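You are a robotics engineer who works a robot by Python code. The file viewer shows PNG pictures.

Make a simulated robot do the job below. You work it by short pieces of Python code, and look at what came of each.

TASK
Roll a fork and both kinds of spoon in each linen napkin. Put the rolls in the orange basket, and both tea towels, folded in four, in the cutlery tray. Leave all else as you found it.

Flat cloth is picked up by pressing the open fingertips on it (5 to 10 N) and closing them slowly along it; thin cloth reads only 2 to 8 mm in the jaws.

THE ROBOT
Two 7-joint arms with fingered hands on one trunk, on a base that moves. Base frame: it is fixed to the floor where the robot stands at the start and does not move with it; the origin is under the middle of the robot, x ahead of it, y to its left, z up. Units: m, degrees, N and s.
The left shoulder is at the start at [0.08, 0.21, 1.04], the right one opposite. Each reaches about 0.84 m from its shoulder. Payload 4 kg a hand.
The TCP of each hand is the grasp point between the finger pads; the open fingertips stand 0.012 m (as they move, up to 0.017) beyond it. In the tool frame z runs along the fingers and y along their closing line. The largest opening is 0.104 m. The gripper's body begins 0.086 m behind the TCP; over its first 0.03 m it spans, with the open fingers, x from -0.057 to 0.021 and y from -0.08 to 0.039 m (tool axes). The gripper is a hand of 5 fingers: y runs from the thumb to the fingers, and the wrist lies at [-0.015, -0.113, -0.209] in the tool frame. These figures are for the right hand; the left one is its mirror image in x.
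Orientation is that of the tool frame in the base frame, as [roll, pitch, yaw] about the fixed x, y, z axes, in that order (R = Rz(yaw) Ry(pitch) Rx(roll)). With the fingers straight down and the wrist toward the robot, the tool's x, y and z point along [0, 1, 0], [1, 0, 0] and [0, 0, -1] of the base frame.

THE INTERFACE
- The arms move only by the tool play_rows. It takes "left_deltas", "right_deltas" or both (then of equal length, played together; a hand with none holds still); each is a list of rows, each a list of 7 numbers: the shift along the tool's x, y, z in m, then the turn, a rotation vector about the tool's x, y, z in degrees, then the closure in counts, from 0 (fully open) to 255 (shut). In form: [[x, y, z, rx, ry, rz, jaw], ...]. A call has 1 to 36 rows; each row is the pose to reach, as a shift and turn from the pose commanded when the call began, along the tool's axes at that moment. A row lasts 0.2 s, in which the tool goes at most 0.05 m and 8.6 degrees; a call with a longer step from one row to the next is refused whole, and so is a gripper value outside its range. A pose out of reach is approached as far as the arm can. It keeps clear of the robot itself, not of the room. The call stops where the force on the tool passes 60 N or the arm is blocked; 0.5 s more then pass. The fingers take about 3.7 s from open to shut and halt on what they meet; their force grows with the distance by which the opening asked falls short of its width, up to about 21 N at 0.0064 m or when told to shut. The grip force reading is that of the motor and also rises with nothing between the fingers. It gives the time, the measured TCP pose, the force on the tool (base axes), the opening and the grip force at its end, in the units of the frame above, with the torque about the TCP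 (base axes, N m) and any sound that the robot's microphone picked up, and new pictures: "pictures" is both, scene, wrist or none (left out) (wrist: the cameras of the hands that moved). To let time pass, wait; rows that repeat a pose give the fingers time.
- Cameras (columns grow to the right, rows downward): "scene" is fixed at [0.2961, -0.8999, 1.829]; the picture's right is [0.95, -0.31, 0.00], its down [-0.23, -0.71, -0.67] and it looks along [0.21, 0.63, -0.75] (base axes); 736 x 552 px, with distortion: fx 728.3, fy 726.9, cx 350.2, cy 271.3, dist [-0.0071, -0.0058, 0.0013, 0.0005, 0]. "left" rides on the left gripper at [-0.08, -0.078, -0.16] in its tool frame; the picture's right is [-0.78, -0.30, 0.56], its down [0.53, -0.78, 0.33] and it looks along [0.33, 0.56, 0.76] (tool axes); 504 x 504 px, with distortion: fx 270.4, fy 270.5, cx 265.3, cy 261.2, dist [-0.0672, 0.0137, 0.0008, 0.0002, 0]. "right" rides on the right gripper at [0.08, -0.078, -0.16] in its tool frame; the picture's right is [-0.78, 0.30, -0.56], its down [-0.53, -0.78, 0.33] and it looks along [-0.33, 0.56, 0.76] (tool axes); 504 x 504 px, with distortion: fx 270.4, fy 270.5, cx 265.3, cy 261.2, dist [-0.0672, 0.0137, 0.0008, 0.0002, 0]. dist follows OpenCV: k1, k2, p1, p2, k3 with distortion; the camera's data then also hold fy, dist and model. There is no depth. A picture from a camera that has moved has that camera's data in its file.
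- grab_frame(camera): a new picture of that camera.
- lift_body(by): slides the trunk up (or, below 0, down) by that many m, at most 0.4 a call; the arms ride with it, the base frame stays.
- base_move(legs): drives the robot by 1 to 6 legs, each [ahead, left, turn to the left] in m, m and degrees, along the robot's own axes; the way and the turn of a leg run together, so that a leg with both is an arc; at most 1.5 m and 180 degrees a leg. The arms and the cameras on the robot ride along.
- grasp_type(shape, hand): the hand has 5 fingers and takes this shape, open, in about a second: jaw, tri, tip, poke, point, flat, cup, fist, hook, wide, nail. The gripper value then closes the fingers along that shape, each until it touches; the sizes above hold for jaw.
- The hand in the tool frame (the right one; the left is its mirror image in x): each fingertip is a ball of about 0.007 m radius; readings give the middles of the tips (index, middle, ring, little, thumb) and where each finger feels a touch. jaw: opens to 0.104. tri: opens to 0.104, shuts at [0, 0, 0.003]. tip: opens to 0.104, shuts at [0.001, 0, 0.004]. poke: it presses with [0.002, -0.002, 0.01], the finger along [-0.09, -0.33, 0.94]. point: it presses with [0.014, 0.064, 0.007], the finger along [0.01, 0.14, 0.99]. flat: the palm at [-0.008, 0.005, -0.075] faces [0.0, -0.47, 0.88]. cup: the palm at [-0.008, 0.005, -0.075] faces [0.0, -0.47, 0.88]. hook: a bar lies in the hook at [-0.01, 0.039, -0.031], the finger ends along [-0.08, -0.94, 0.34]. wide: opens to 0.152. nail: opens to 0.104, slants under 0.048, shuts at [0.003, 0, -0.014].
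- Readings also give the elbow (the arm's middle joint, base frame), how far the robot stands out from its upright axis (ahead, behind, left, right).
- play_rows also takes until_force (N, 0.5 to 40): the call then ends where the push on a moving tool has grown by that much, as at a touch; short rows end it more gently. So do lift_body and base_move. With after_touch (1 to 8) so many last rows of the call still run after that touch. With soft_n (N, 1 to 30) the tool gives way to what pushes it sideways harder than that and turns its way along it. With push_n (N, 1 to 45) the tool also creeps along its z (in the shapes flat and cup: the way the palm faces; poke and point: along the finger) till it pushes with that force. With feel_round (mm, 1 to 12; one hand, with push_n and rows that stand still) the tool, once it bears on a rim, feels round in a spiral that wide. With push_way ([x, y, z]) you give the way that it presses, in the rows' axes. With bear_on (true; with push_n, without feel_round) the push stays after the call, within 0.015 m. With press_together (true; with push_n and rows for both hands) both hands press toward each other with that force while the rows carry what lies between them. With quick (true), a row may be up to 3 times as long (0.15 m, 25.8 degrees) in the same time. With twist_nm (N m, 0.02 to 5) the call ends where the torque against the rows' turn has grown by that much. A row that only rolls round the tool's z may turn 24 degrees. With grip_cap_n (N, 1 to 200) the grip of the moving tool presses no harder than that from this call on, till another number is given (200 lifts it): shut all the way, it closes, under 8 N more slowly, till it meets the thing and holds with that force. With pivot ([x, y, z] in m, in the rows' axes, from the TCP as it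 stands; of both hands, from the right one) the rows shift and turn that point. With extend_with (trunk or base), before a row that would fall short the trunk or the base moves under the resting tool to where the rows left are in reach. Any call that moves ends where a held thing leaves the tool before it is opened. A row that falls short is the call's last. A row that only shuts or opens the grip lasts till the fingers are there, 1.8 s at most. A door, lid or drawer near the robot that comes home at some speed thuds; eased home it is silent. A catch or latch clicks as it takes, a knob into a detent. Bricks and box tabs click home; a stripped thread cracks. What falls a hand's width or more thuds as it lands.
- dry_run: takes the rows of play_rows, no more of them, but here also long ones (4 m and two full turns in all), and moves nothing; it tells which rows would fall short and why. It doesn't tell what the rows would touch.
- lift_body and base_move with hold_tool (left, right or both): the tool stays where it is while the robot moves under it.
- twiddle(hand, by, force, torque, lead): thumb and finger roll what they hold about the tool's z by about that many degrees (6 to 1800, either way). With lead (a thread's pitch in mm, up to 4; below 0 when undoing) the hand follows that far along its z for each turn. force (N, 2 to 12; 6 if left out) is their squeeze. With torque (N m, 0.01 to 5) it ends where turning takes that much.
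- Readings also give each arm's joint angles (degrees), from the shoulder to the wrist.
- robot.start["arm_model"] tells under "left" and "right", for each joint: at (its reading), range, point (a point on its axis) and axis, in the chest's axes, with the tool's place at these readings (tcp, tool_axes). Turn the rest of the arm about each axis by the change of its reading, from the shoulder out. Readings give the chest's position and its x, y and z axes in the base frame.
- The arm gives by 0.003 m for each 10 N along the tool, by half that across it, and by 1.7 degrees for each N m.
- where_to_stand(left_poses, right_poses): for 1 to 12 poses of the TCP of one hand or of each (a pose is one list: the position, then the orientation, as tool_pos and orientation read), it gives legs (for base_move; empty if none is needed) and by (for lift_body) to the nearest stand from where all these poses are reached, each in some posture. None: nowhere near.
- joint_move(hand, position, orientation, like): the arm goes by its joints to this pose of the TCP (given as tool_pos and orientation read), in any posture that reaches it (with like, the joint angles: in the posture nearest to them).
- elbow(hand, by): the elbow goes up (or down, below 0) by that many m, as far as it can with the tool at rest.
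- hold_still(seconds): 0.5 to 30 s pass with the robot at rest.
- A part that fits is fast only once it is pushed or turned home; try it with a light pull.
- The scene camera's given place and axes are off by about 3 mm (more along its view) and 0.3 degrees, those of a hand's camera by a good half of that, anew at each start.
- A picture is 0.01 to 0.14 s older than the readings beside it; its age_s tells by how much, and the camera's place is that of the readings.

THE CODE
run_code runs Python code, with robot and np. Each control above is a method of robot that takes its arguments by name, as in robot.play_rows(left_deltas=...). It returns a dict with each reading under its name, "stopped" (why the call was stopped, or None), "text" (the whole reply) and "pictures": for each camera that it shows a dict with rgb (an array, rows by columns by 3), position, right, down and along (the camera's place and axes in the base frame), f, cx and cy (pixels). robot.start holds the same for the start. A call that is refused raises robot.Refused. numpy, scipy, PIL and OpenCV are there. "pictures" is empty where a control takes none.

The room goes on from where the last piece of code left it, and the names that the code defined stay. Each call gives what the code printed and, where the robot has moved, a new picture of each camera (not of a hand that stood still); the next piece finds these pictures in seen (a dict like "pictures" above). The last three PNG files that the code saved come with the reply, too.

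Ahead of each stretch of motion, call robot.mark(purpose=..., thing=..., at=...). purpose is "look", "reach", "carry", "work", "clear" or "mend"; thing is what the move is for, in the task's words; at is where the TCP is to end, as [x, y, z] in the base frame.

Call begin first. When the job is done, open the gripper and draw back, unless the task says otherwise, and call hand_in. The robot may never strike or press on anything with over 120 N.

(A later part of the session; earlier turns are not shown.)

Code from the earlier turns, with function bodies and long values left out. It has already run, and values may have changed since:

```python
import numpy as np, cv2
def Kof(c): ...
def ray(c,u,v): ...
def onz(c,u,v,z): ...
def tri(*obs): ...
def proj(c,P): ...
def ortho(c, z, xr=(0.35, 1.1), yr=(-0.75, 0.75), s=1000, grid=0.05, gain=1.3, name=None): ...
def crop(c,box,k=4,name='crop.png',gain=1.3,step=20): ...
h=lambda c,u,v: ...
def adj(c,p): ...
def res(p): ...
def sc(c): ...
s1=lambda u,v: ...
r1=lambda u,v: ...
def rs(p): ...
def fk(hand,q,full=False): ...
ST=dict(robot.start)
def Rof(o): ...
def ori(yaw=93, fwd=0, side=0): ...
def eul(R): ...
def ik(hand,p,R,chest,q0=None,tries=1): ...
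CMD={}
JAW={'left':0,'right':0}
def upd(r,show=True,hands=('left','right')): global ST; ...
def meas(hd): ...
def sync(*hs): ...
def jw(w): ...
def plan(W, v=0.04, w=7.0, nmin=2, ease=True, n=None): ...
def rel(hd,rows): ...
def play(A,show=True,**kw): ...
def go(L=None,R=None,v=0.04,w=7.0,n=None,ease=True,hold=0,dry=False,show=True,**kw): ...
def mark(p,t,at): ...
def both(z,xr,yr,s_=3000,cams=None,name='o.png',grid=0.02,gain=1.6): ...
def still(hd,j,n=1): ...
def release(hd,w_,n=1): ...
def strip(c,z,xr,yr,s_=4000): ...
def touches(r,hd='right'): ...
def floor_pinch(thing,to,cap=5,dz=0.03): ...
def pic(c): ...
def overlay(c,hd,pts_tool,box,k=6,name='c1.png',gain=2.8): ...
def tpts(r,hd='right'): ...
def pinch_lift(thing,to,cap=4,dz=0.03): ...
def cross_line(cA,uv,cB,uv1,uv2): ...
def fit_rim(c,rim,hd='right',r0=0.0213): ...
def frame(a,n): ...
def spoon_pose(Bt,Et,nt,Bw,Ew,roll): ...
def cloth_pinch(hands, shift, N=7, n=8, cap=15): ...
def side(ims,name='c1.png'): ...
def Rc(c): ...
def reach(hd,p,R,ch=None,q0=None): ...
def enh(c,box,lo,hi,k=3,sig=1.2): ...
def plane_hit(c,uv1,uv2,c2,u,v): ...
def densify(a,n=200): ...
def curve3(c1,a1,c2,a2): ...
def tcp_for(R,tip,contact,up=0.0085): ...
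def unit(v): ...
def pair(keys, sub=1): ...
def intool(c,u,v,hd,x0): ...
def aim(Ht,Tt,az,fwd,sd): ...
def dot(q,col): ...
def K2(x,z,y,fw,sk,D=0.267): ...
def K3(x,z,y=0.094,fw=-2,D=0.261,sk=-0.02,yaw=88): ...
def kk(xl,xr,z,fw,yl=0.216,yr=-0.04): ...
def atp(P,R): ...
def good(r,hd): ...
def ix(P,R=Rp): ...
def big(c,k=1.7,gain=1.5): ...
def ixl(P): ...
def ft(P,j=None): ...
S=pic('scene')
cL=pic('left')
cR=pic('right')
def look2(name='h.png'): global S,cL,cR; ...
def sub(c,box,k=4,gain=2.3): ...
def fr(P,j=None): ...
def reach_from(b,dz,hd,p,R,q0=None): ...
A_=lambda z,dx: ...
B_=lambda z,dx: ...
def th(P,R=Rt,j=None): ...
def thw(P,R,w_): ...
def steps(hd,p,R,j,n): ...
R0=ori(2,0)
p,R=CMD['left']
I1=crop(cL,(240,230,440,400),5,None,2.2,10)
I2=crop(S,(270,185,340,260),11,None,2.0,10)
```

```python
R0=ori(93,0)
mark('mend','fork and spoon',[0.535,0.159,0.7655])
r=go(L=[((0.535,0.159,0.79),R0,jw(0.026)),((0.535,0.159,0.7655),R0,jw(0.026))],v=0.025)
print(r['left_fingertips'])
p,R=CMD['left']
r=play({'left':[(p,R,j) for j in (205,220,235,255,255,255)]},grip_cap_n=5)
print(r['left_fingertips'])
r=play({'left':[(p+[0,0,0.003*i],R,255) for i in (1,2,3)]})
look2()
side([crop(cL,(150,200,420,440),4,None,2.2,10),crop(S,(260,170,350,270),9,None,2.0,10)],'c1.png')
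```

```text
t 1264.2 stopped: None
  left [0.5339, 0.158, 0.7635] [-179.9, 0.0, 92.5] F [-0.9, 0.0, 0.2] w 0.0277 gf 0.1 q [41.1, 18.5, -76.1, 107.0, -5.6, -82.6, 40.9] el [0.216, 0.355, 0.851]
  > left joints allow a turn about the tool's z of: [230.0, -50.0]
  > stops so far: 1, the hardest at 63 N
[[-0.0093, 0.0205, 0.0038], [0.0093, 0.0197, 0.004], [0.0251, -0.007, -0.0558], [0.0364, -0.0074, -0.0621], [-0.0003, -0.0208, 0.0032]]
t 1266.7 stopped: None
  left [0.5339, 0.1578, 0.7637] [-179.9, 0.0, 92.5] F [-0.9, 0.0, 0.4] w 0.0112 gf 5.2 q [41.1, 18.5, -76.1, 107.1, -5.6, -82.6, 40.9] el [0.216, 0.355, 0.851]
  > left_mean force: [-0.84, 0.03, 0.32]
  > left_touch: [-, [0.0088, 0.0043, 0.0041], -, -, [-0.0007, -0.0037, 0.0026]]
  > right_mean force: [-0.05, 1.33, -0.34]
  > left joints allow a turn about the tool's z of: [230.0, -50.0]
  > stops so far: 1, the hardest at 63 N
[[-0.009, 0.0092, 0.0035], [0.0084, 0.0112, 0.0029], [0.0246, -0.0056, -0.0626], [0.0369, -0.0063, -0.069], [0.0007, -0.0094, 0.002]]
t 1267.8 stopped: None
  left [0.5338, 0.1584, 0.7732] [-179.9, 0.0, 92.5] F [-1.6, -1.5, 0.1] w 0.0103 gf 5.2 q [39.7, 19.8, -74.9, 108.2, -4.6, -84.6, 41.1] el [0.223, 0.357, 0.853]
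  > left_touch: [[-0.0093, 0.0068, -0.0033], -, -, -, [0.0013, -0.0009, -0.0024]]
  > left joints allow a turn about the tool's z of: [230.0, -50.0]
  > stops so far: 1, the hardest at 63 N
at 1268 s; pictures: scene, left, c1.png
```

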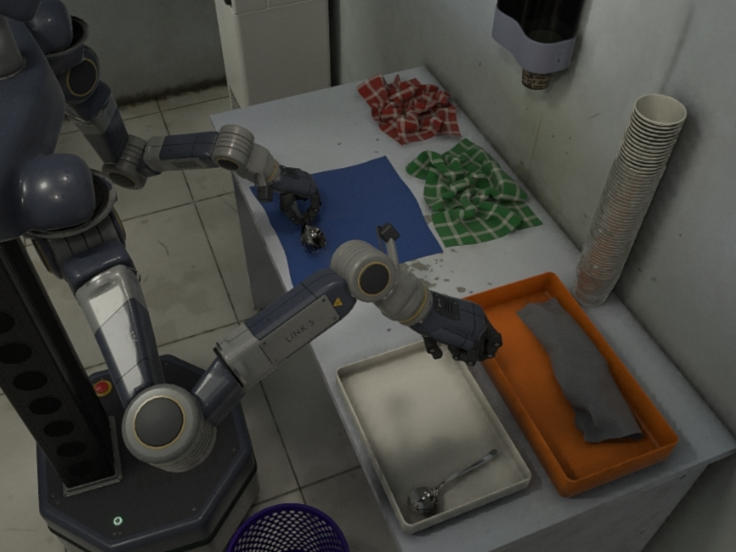

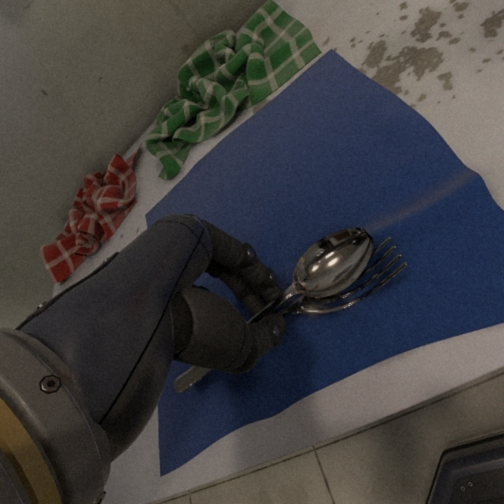

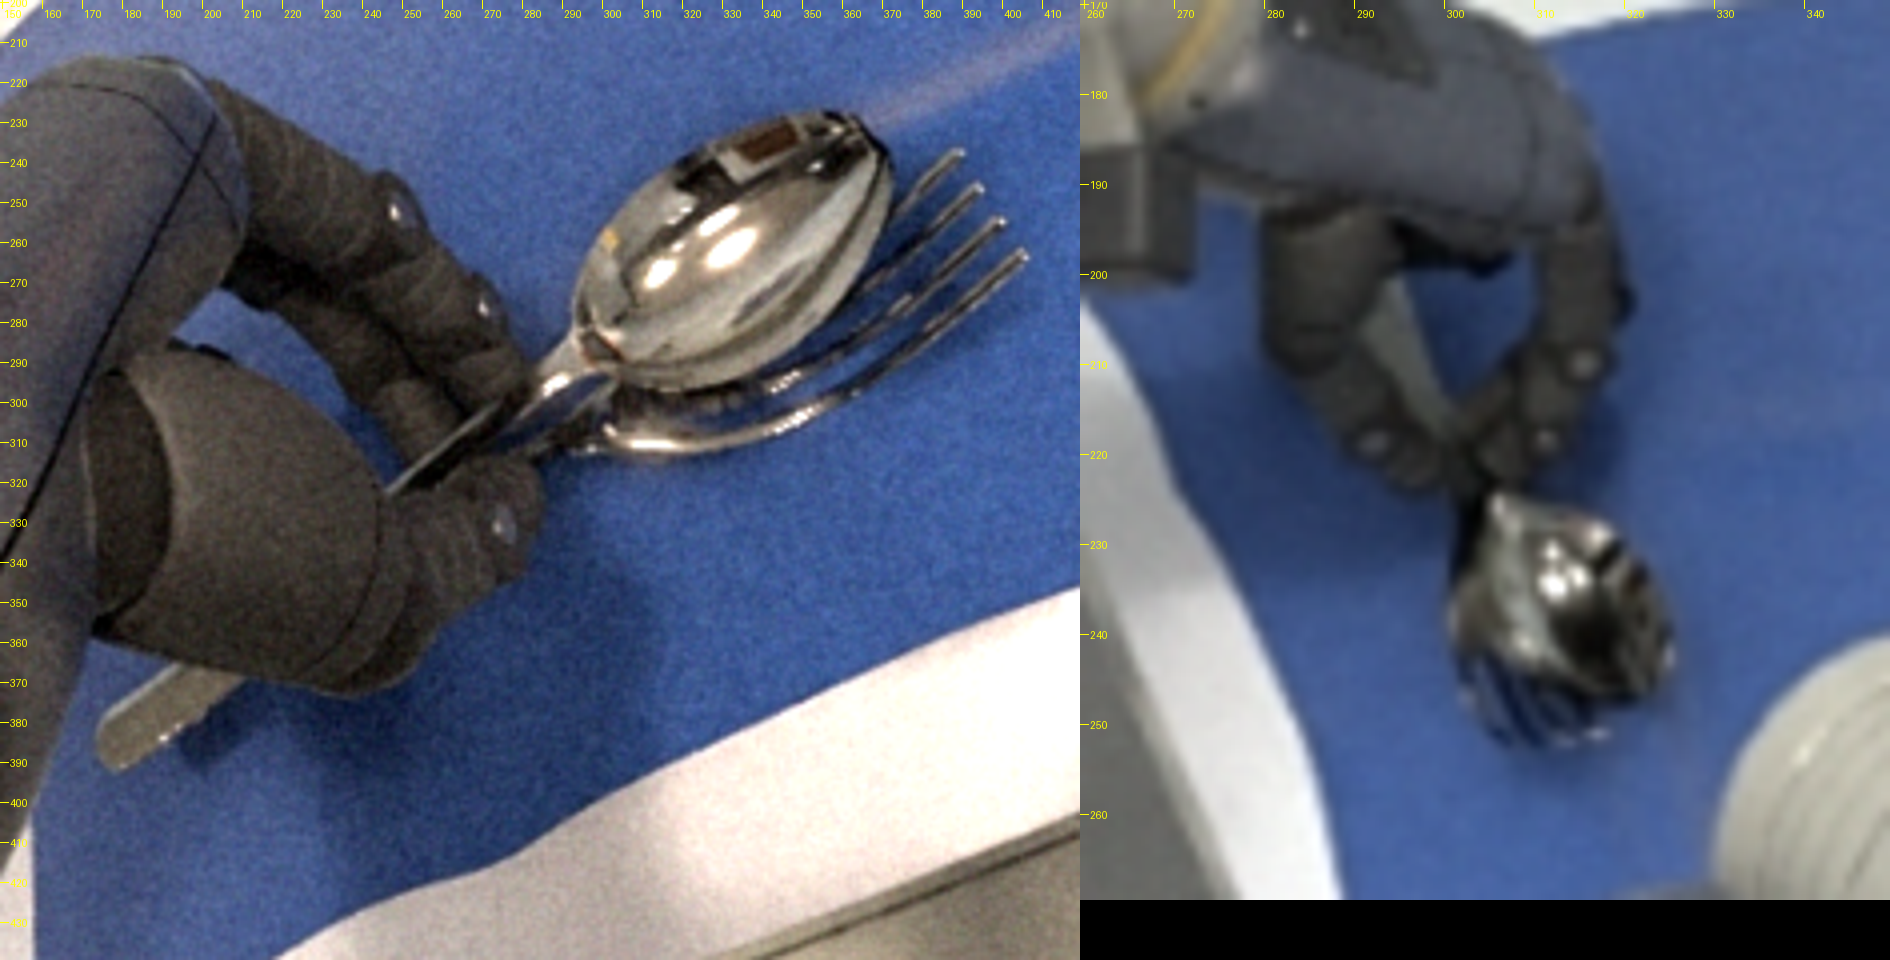

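```python
print(ST['left_fingertips'])
print(proj(cL,[[0.533,0.15,0.760],[0.533,0.15,0.769],[0.521,0.068,0.765],[0.541,0.067,0.765],[0.509,0.25,0.756],[0.545,0.25,0.756]]).round(1))
both(0.756,(0.44,0.62),(0.0,0.32),s_=4000,cams=[S,cL],name='o.png',grid=0.01,gain=2.0)
crop(cL,(225,265,325,345),14,'c1.png',3.2,10)
```

```text
[[-0.0078, 0.0103, 0.0029], [0.008, 0.0092, 0.0028], [0.0251, -0.005, -0.0636], [0.0356, -0.0058, -0.07], [0.0, -0.0085, 0.001]]
[[290.1 311. ]
 [284.  308.6]
 [404.9 267.3]
 [389.6 240.9]
 [203.5 388.2]
 [197.7 347.2]]
at 1268 s; pictures: o.png, c1.png
```

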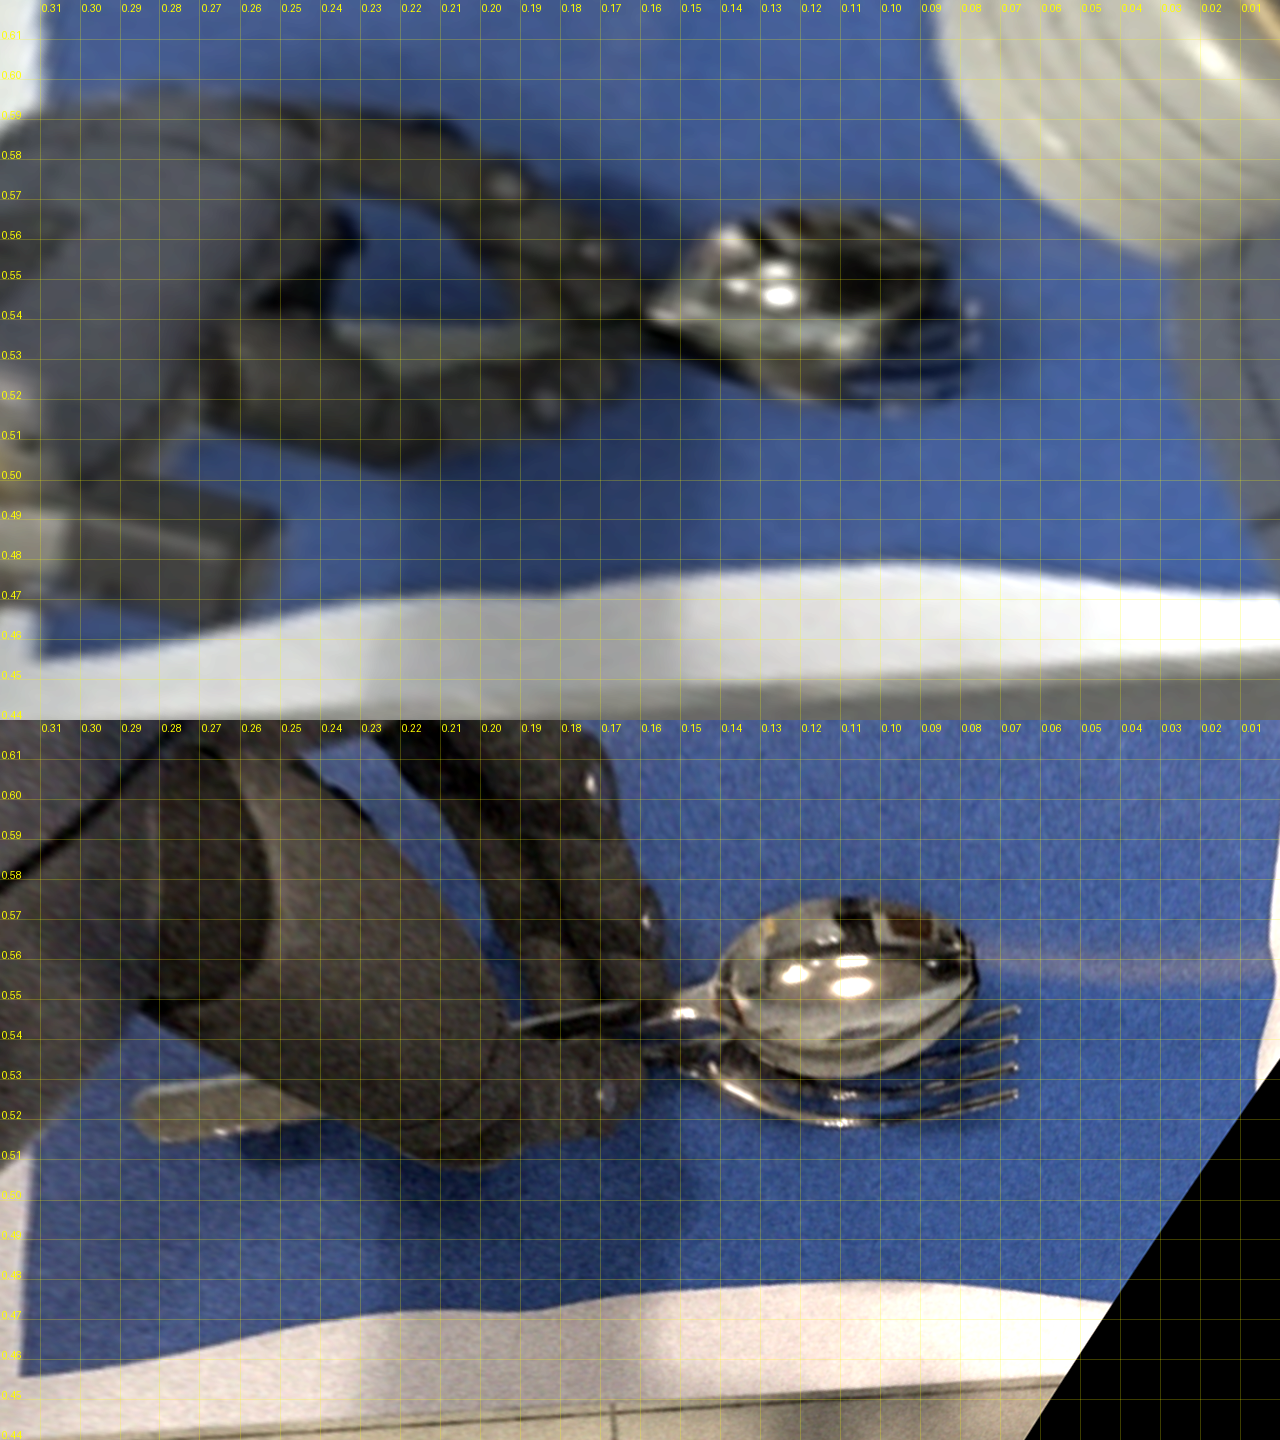

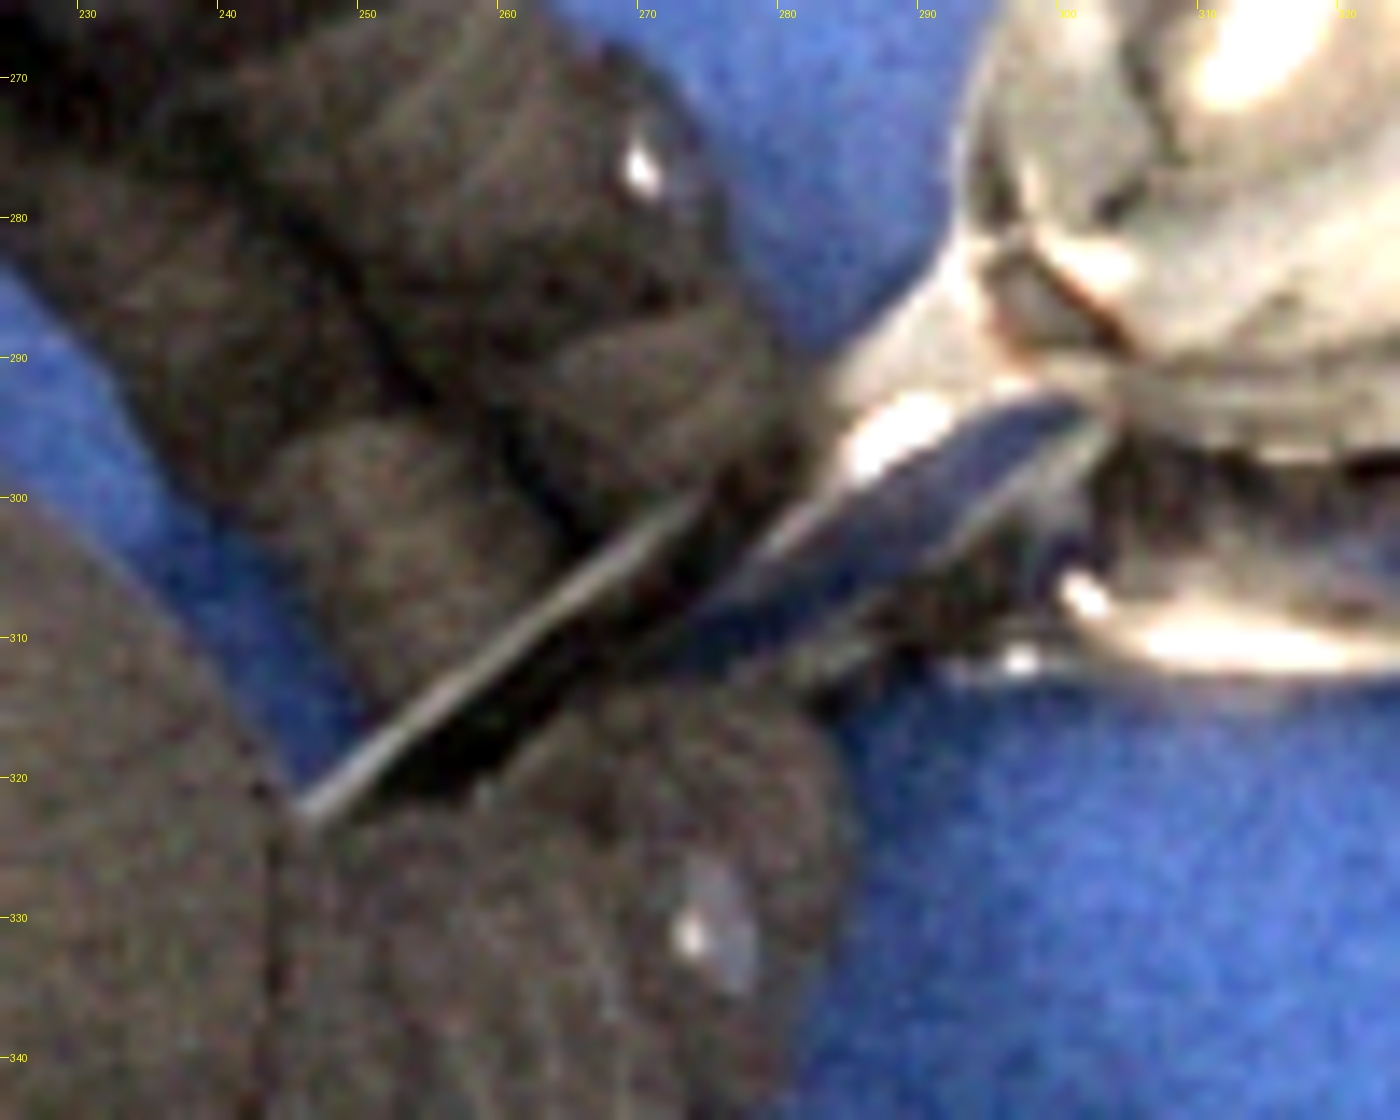

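```python
mark('mend','oval spoon',[0.590,0.159,0.766])
r=go(L=[((0.545,0.159,0.779),ori(91,0),255),((0.582,0.159,0.779),ori(83,0),255),((0.590,0.159,0.774),ori(82,0),255),((0.590,0.159,0.766),ori(82,0),255)],v=0.011)
look2()
side([crop(cL,(150,200,420,440),4,None,2.2,10),crop(S,(260,170,350,270),9,None,2.0,10)],'c1.png')
both(0.760,(0.44,0.64),(0.0,0.32),s_=4000,cams=[S,cL],name='o.png',grid=0.01,gain=2.0)
```

```text
t 1269.7 stopped: None
  left [0.5886, 0.1579, 0.7639] [-179.9, 0.2, 81.7] F [-0.2, 0.7, 0.5] w 0.0048 gf 4.8 q [35.9, 29.9, -69.9, 97.3, 10.1, -74.3, 31.8] el [0.266, 0.381, 0.874]
  > left joints allow a turn about the tool's z of: [190.0, -80.0]
  > stops so far: 1, the hardest at 63 N
at 1270 s; pictures: scene, left, c1.png, o.png
```

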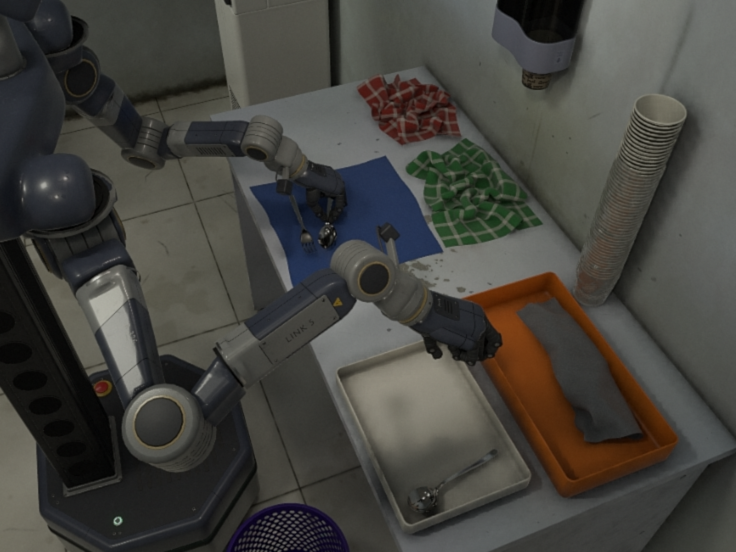

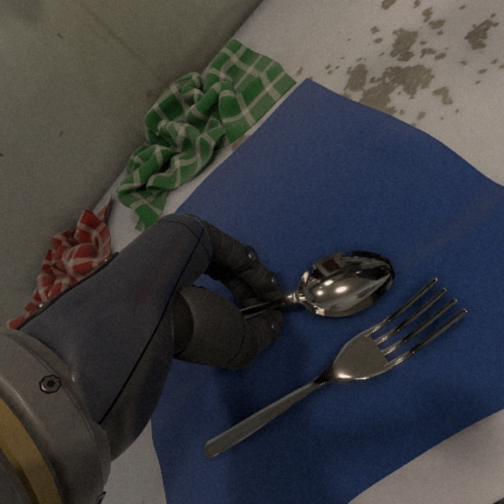

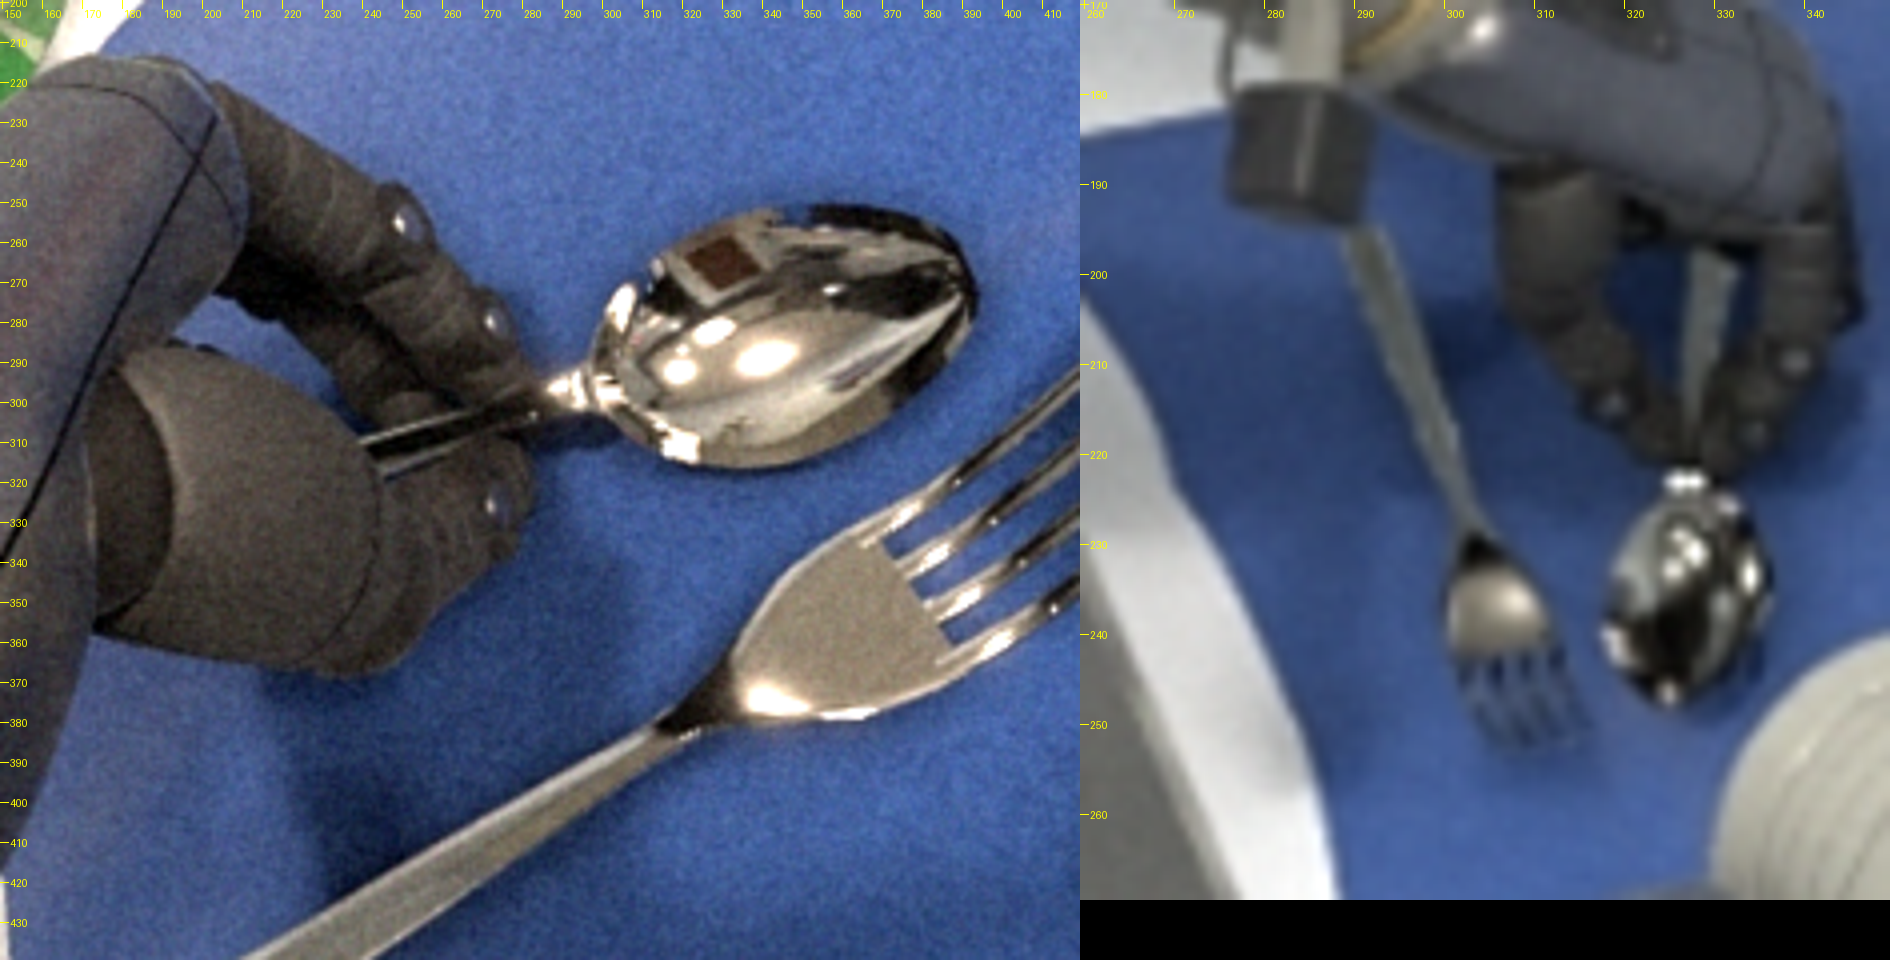

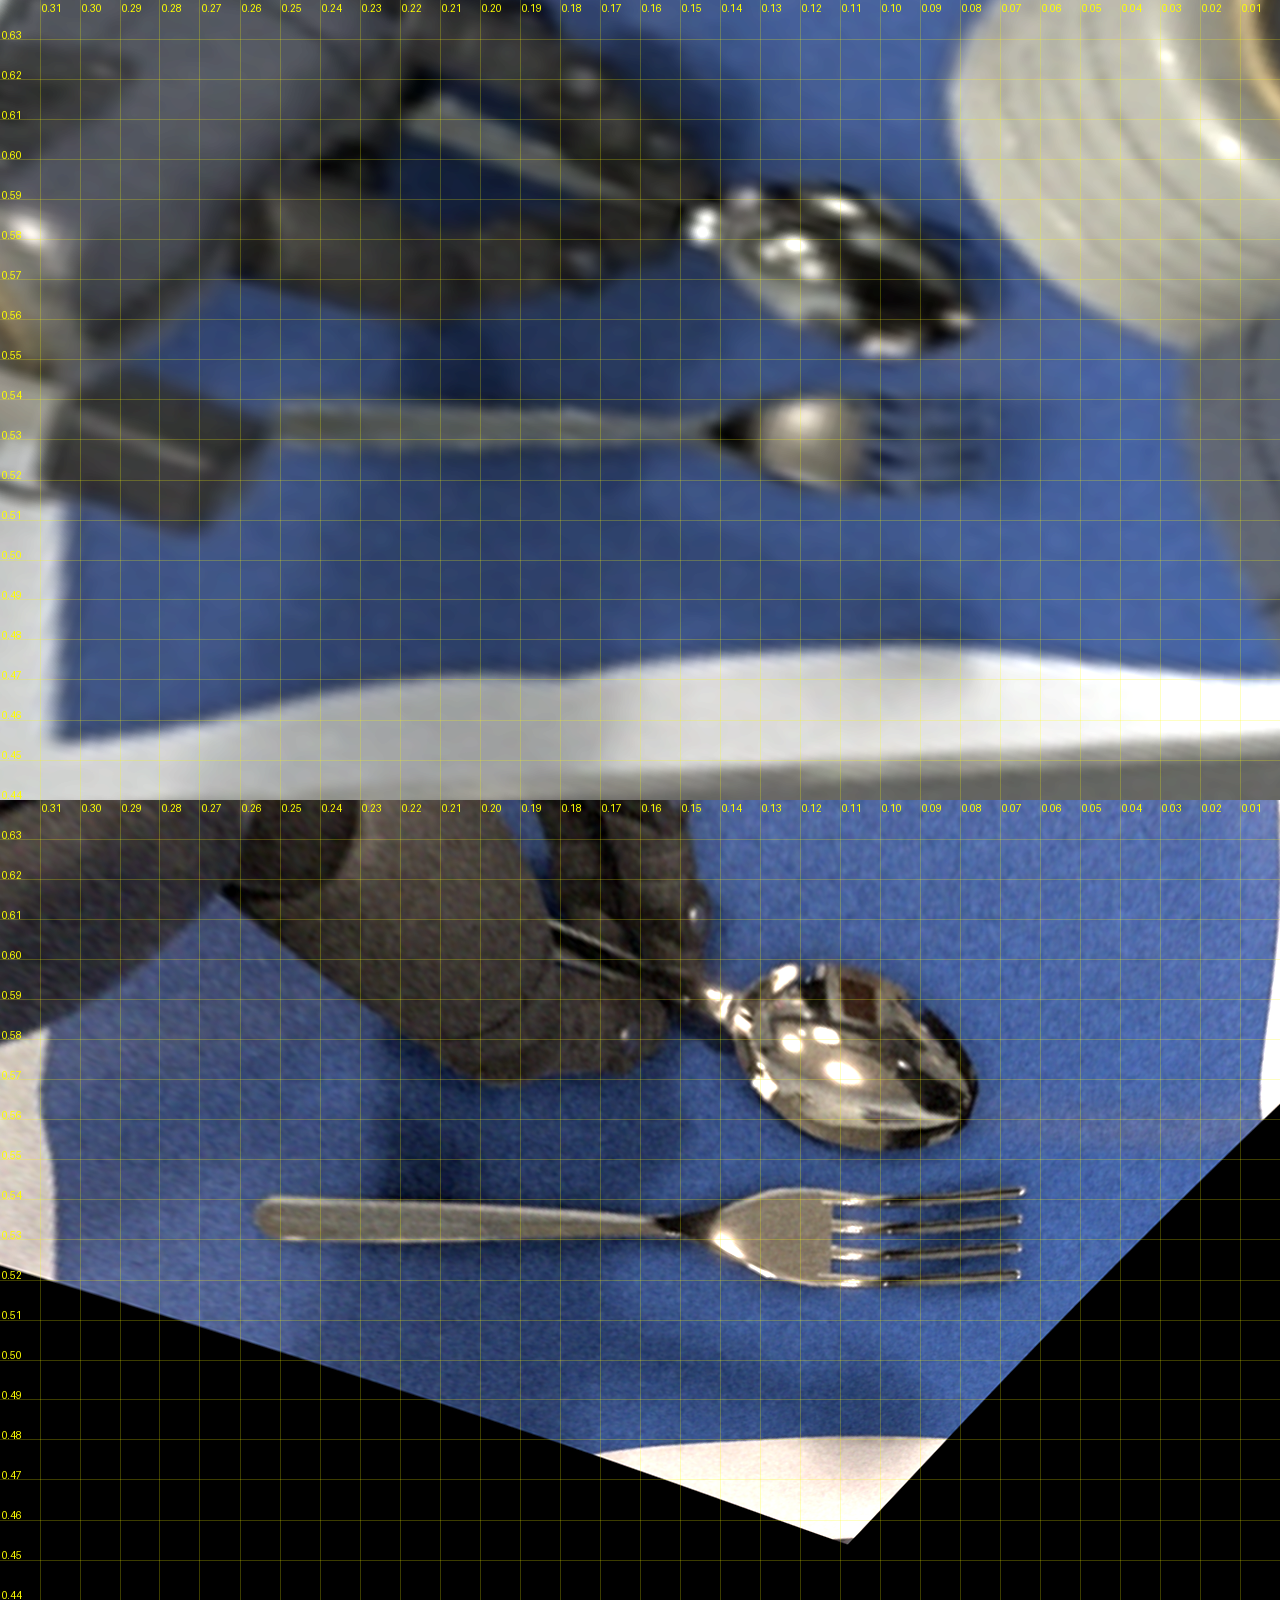

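```python
r=go(L=[((0.591,0.159,0.769),ori(93,0),255),((0.593,0.159,0.768),ori(106,0),255)],v=0.011,w=4)
look2()
both(0.760,(0.44,0.64),(0.0,0.32),s_=4000,cams=[S,cL],name='o.png',grid=0.01,gain=2.0)
```

```text
t 1271.6 stopped: None
  left [0.5915, 0.158, 0.7662] [-180.0, -0.2, 105.5] F [-1.1, 0.0, 0.8] w 0.0 gf 5.1 q [22.8, 30.6, -63.9, 94.1, -3.8, -87.5, 57.8] el [0.288, 0.354, 0.874]
  > left joints allow a turn about the tool's z of: [210.0, -50.0]
  > stops so far: 1, the hardest at 63 N
at 1272 s; pictures: scene, left, o.png
```

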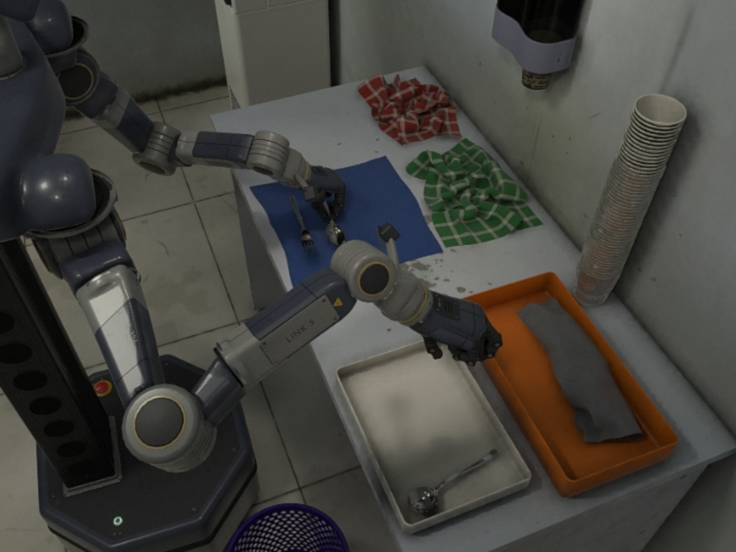

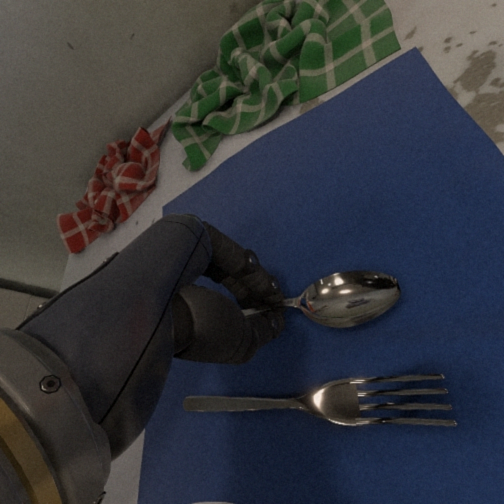

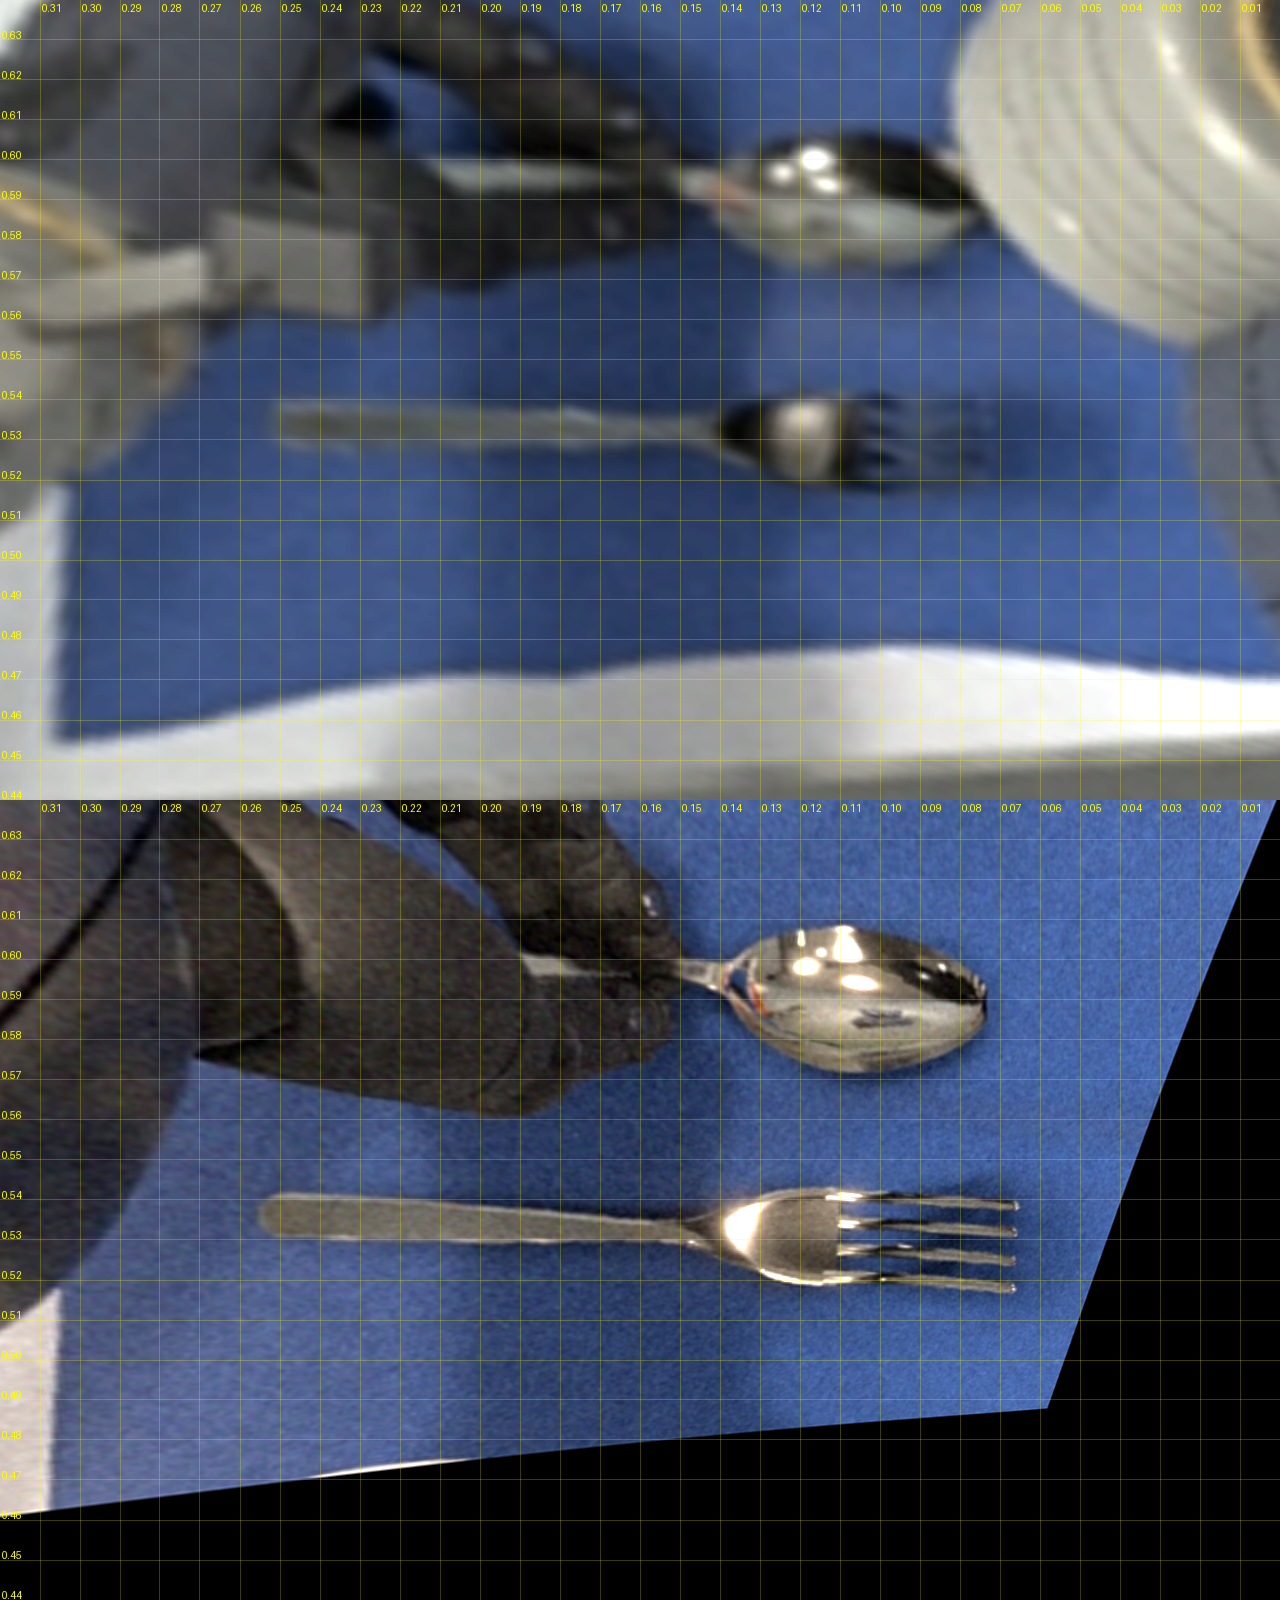

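```python
for yw in (15,195):
    print(yw,reach('right',[0.58,-0.469,0.748],ori(yw,0)))
print(reach('right',[0.59,0.2,0.76],ori(100,0)),reach('right',[0.59,0.13,0.76],ori(90,0)))
both(0.762,(0.48,0.73),(-0.56,-0.40),s_=5000,cams=[S,cR],name='o.png',grid=0.01,gain=1.3)
```

```text
15 ([64, 47, -65, 69, 7, -79, 71], np.float64(0.0), 36, [0.24, -0.34, 0.93])
195 ([23, 81, -68, 2, 85, -105, -172], np.float64(0.3213), 0, [0.43, -0.27, 1.08])
([-8, 53, -73, 69, 17, -74, 66], np.float64(0.0), 41, [0.4, -0.12, 0.95]) ([3, 50, -76, 79, 13, -80, 72], np.float64(0.0), 35, [0.39, -0.17, 0.94])
at 1272 s; pictures: o.png
```

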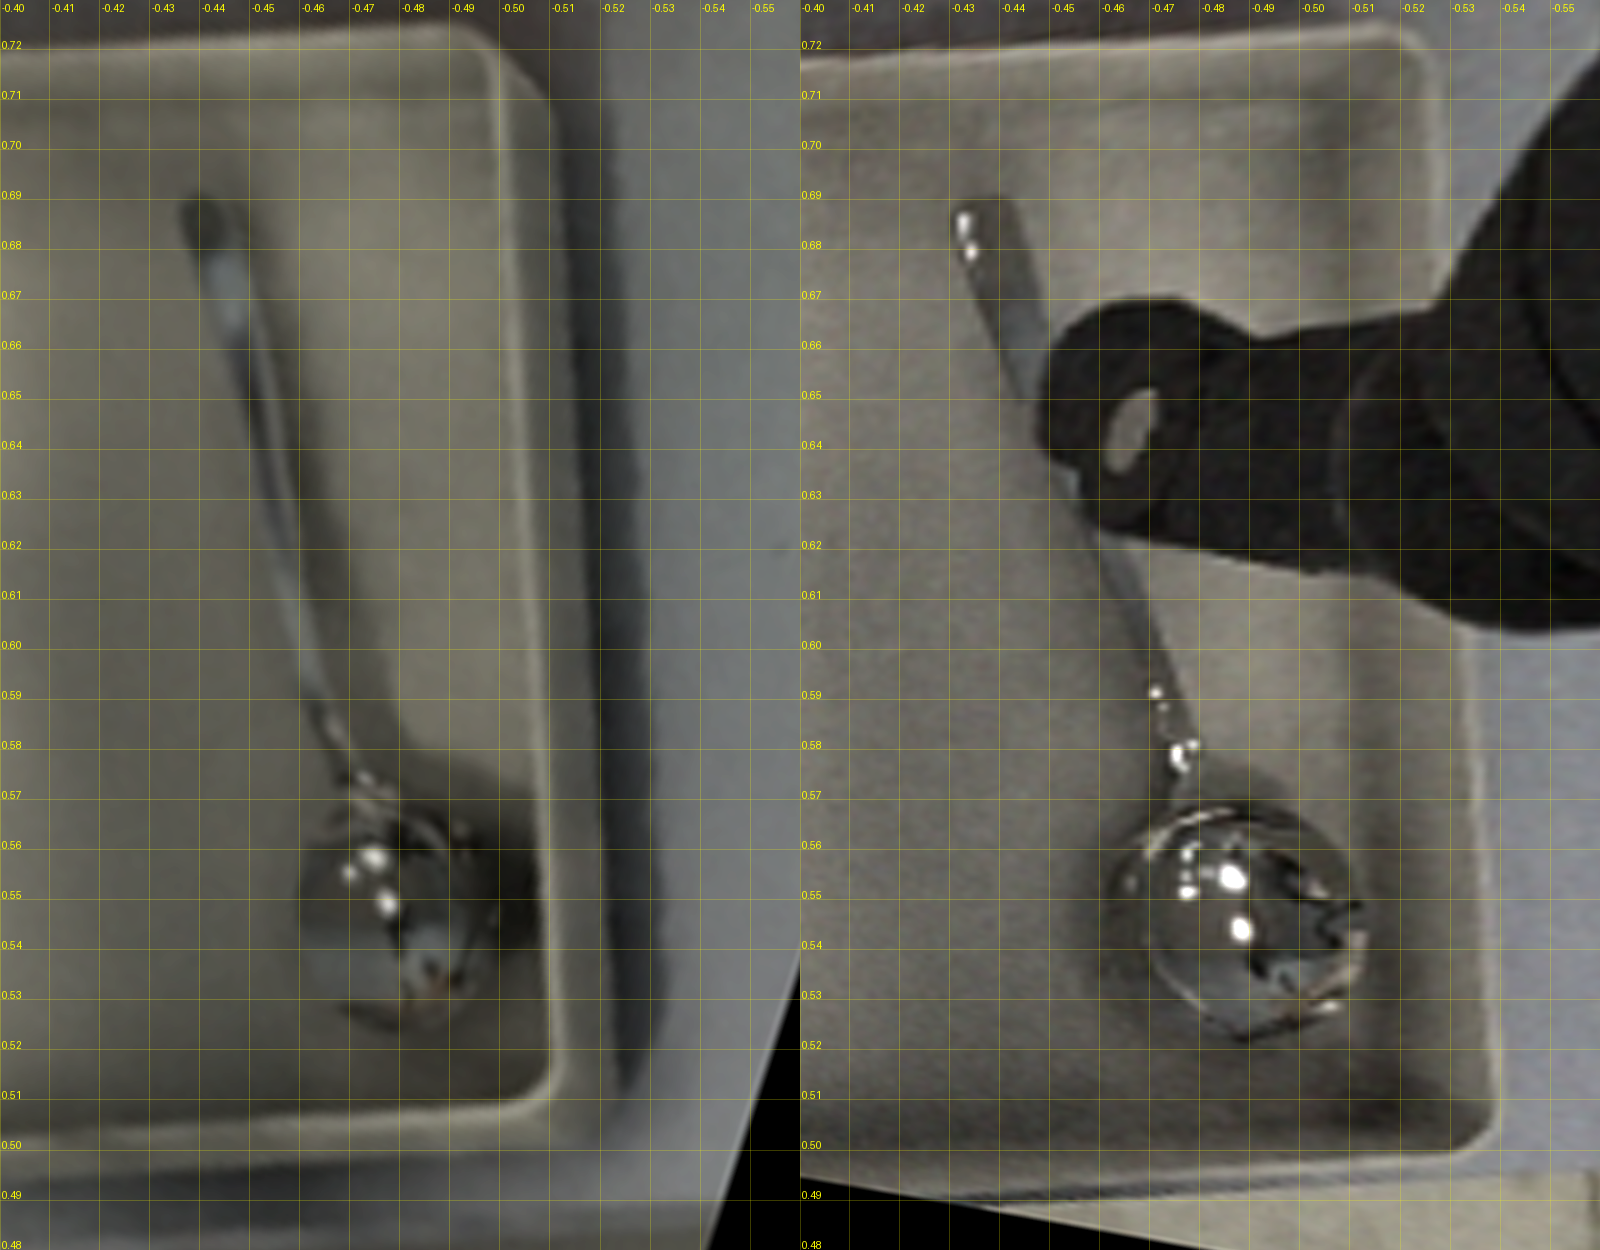

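```python
mark('clear','oval spoon',[0.52,0.36,0.85])
r=play(still('left',jw(0.028),1),show=False,grip_cap_n=15)
p,R=CMD['left']
r=go(L=[(p+[0,0,0.035],R,None),((0.56,0.25,0.85),ori(92,0),jw(0.04)),((0.51,0.37,0.85),ori(80,0),jw(0.045))],v=0.04)
mark('reach','round spoon',[0.58,-0.47,0.80])
r=robot.grasp_type(shape='nail',hand='right');upd(r,False);JAW['right']=0;sync('right')
Rr=ori(17,0)
r=go(R=[(atp((0.60,-0.44,0.88),ori(35,3)),ori(35,3),jw(0.04)),(atp((0.58,-0.470,0.815),Rr),Rr,jw(0.018))],v=0.04)
print(r['right_fingertips'])
look2()
side([big(cR,1.8,1.5),sub(S,(230,130,480,330),4,1.8)],'c1.png')
both(0.769,(0.50,0.71),(-0.54,-0.40),s_=5000,cams=[S,cR],name='o.png',grid=0.01,gain=1.3)
```

```text
t 1275.1 stopped: None
  left [0.5094, 0.3695, 0.8482] [-179.8, 0.2, 80.0] F [0.3, -0.7, 0.1] w 0.0433 gf 0.0 q [77.6, 25.8, -59.6, 116.9, 35.9, -90.9, -10.1] el [0.17, 0.403, 0.863]
  > left joints allow a turn about the tool's z of: [190.0, -70.0]
  > stops so far: 1, the hardest at 63 N
t 1279.1 stopped: None
  right [0.5769, -0.4714, 0.8005] [180.0, 0.3, 17.2] F [-0.3, 1.4, -0.4] w 0.0196 gf 0.1 q [71.0, 64.0, -83.2, 75.4, 26.9, -81.2, 78.6] el [0.229, -0.399, 1.005]
  > right joints allow a turn about the tool's z of: [80.0, -140.0]
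  > stops so far: 1, the hardest at 63 N
[[0.0035, 0.0158, -0.0139], [-0.0087, -0.0037, -0.047], [-0.0251, -0.0067, -0.0554], [-0.0373, -0.0079, -0.0621], [0.0031, -0.0189, -0.0144]]
at 1279 s; pictures: scene, right, left, c1.png, o.png
```

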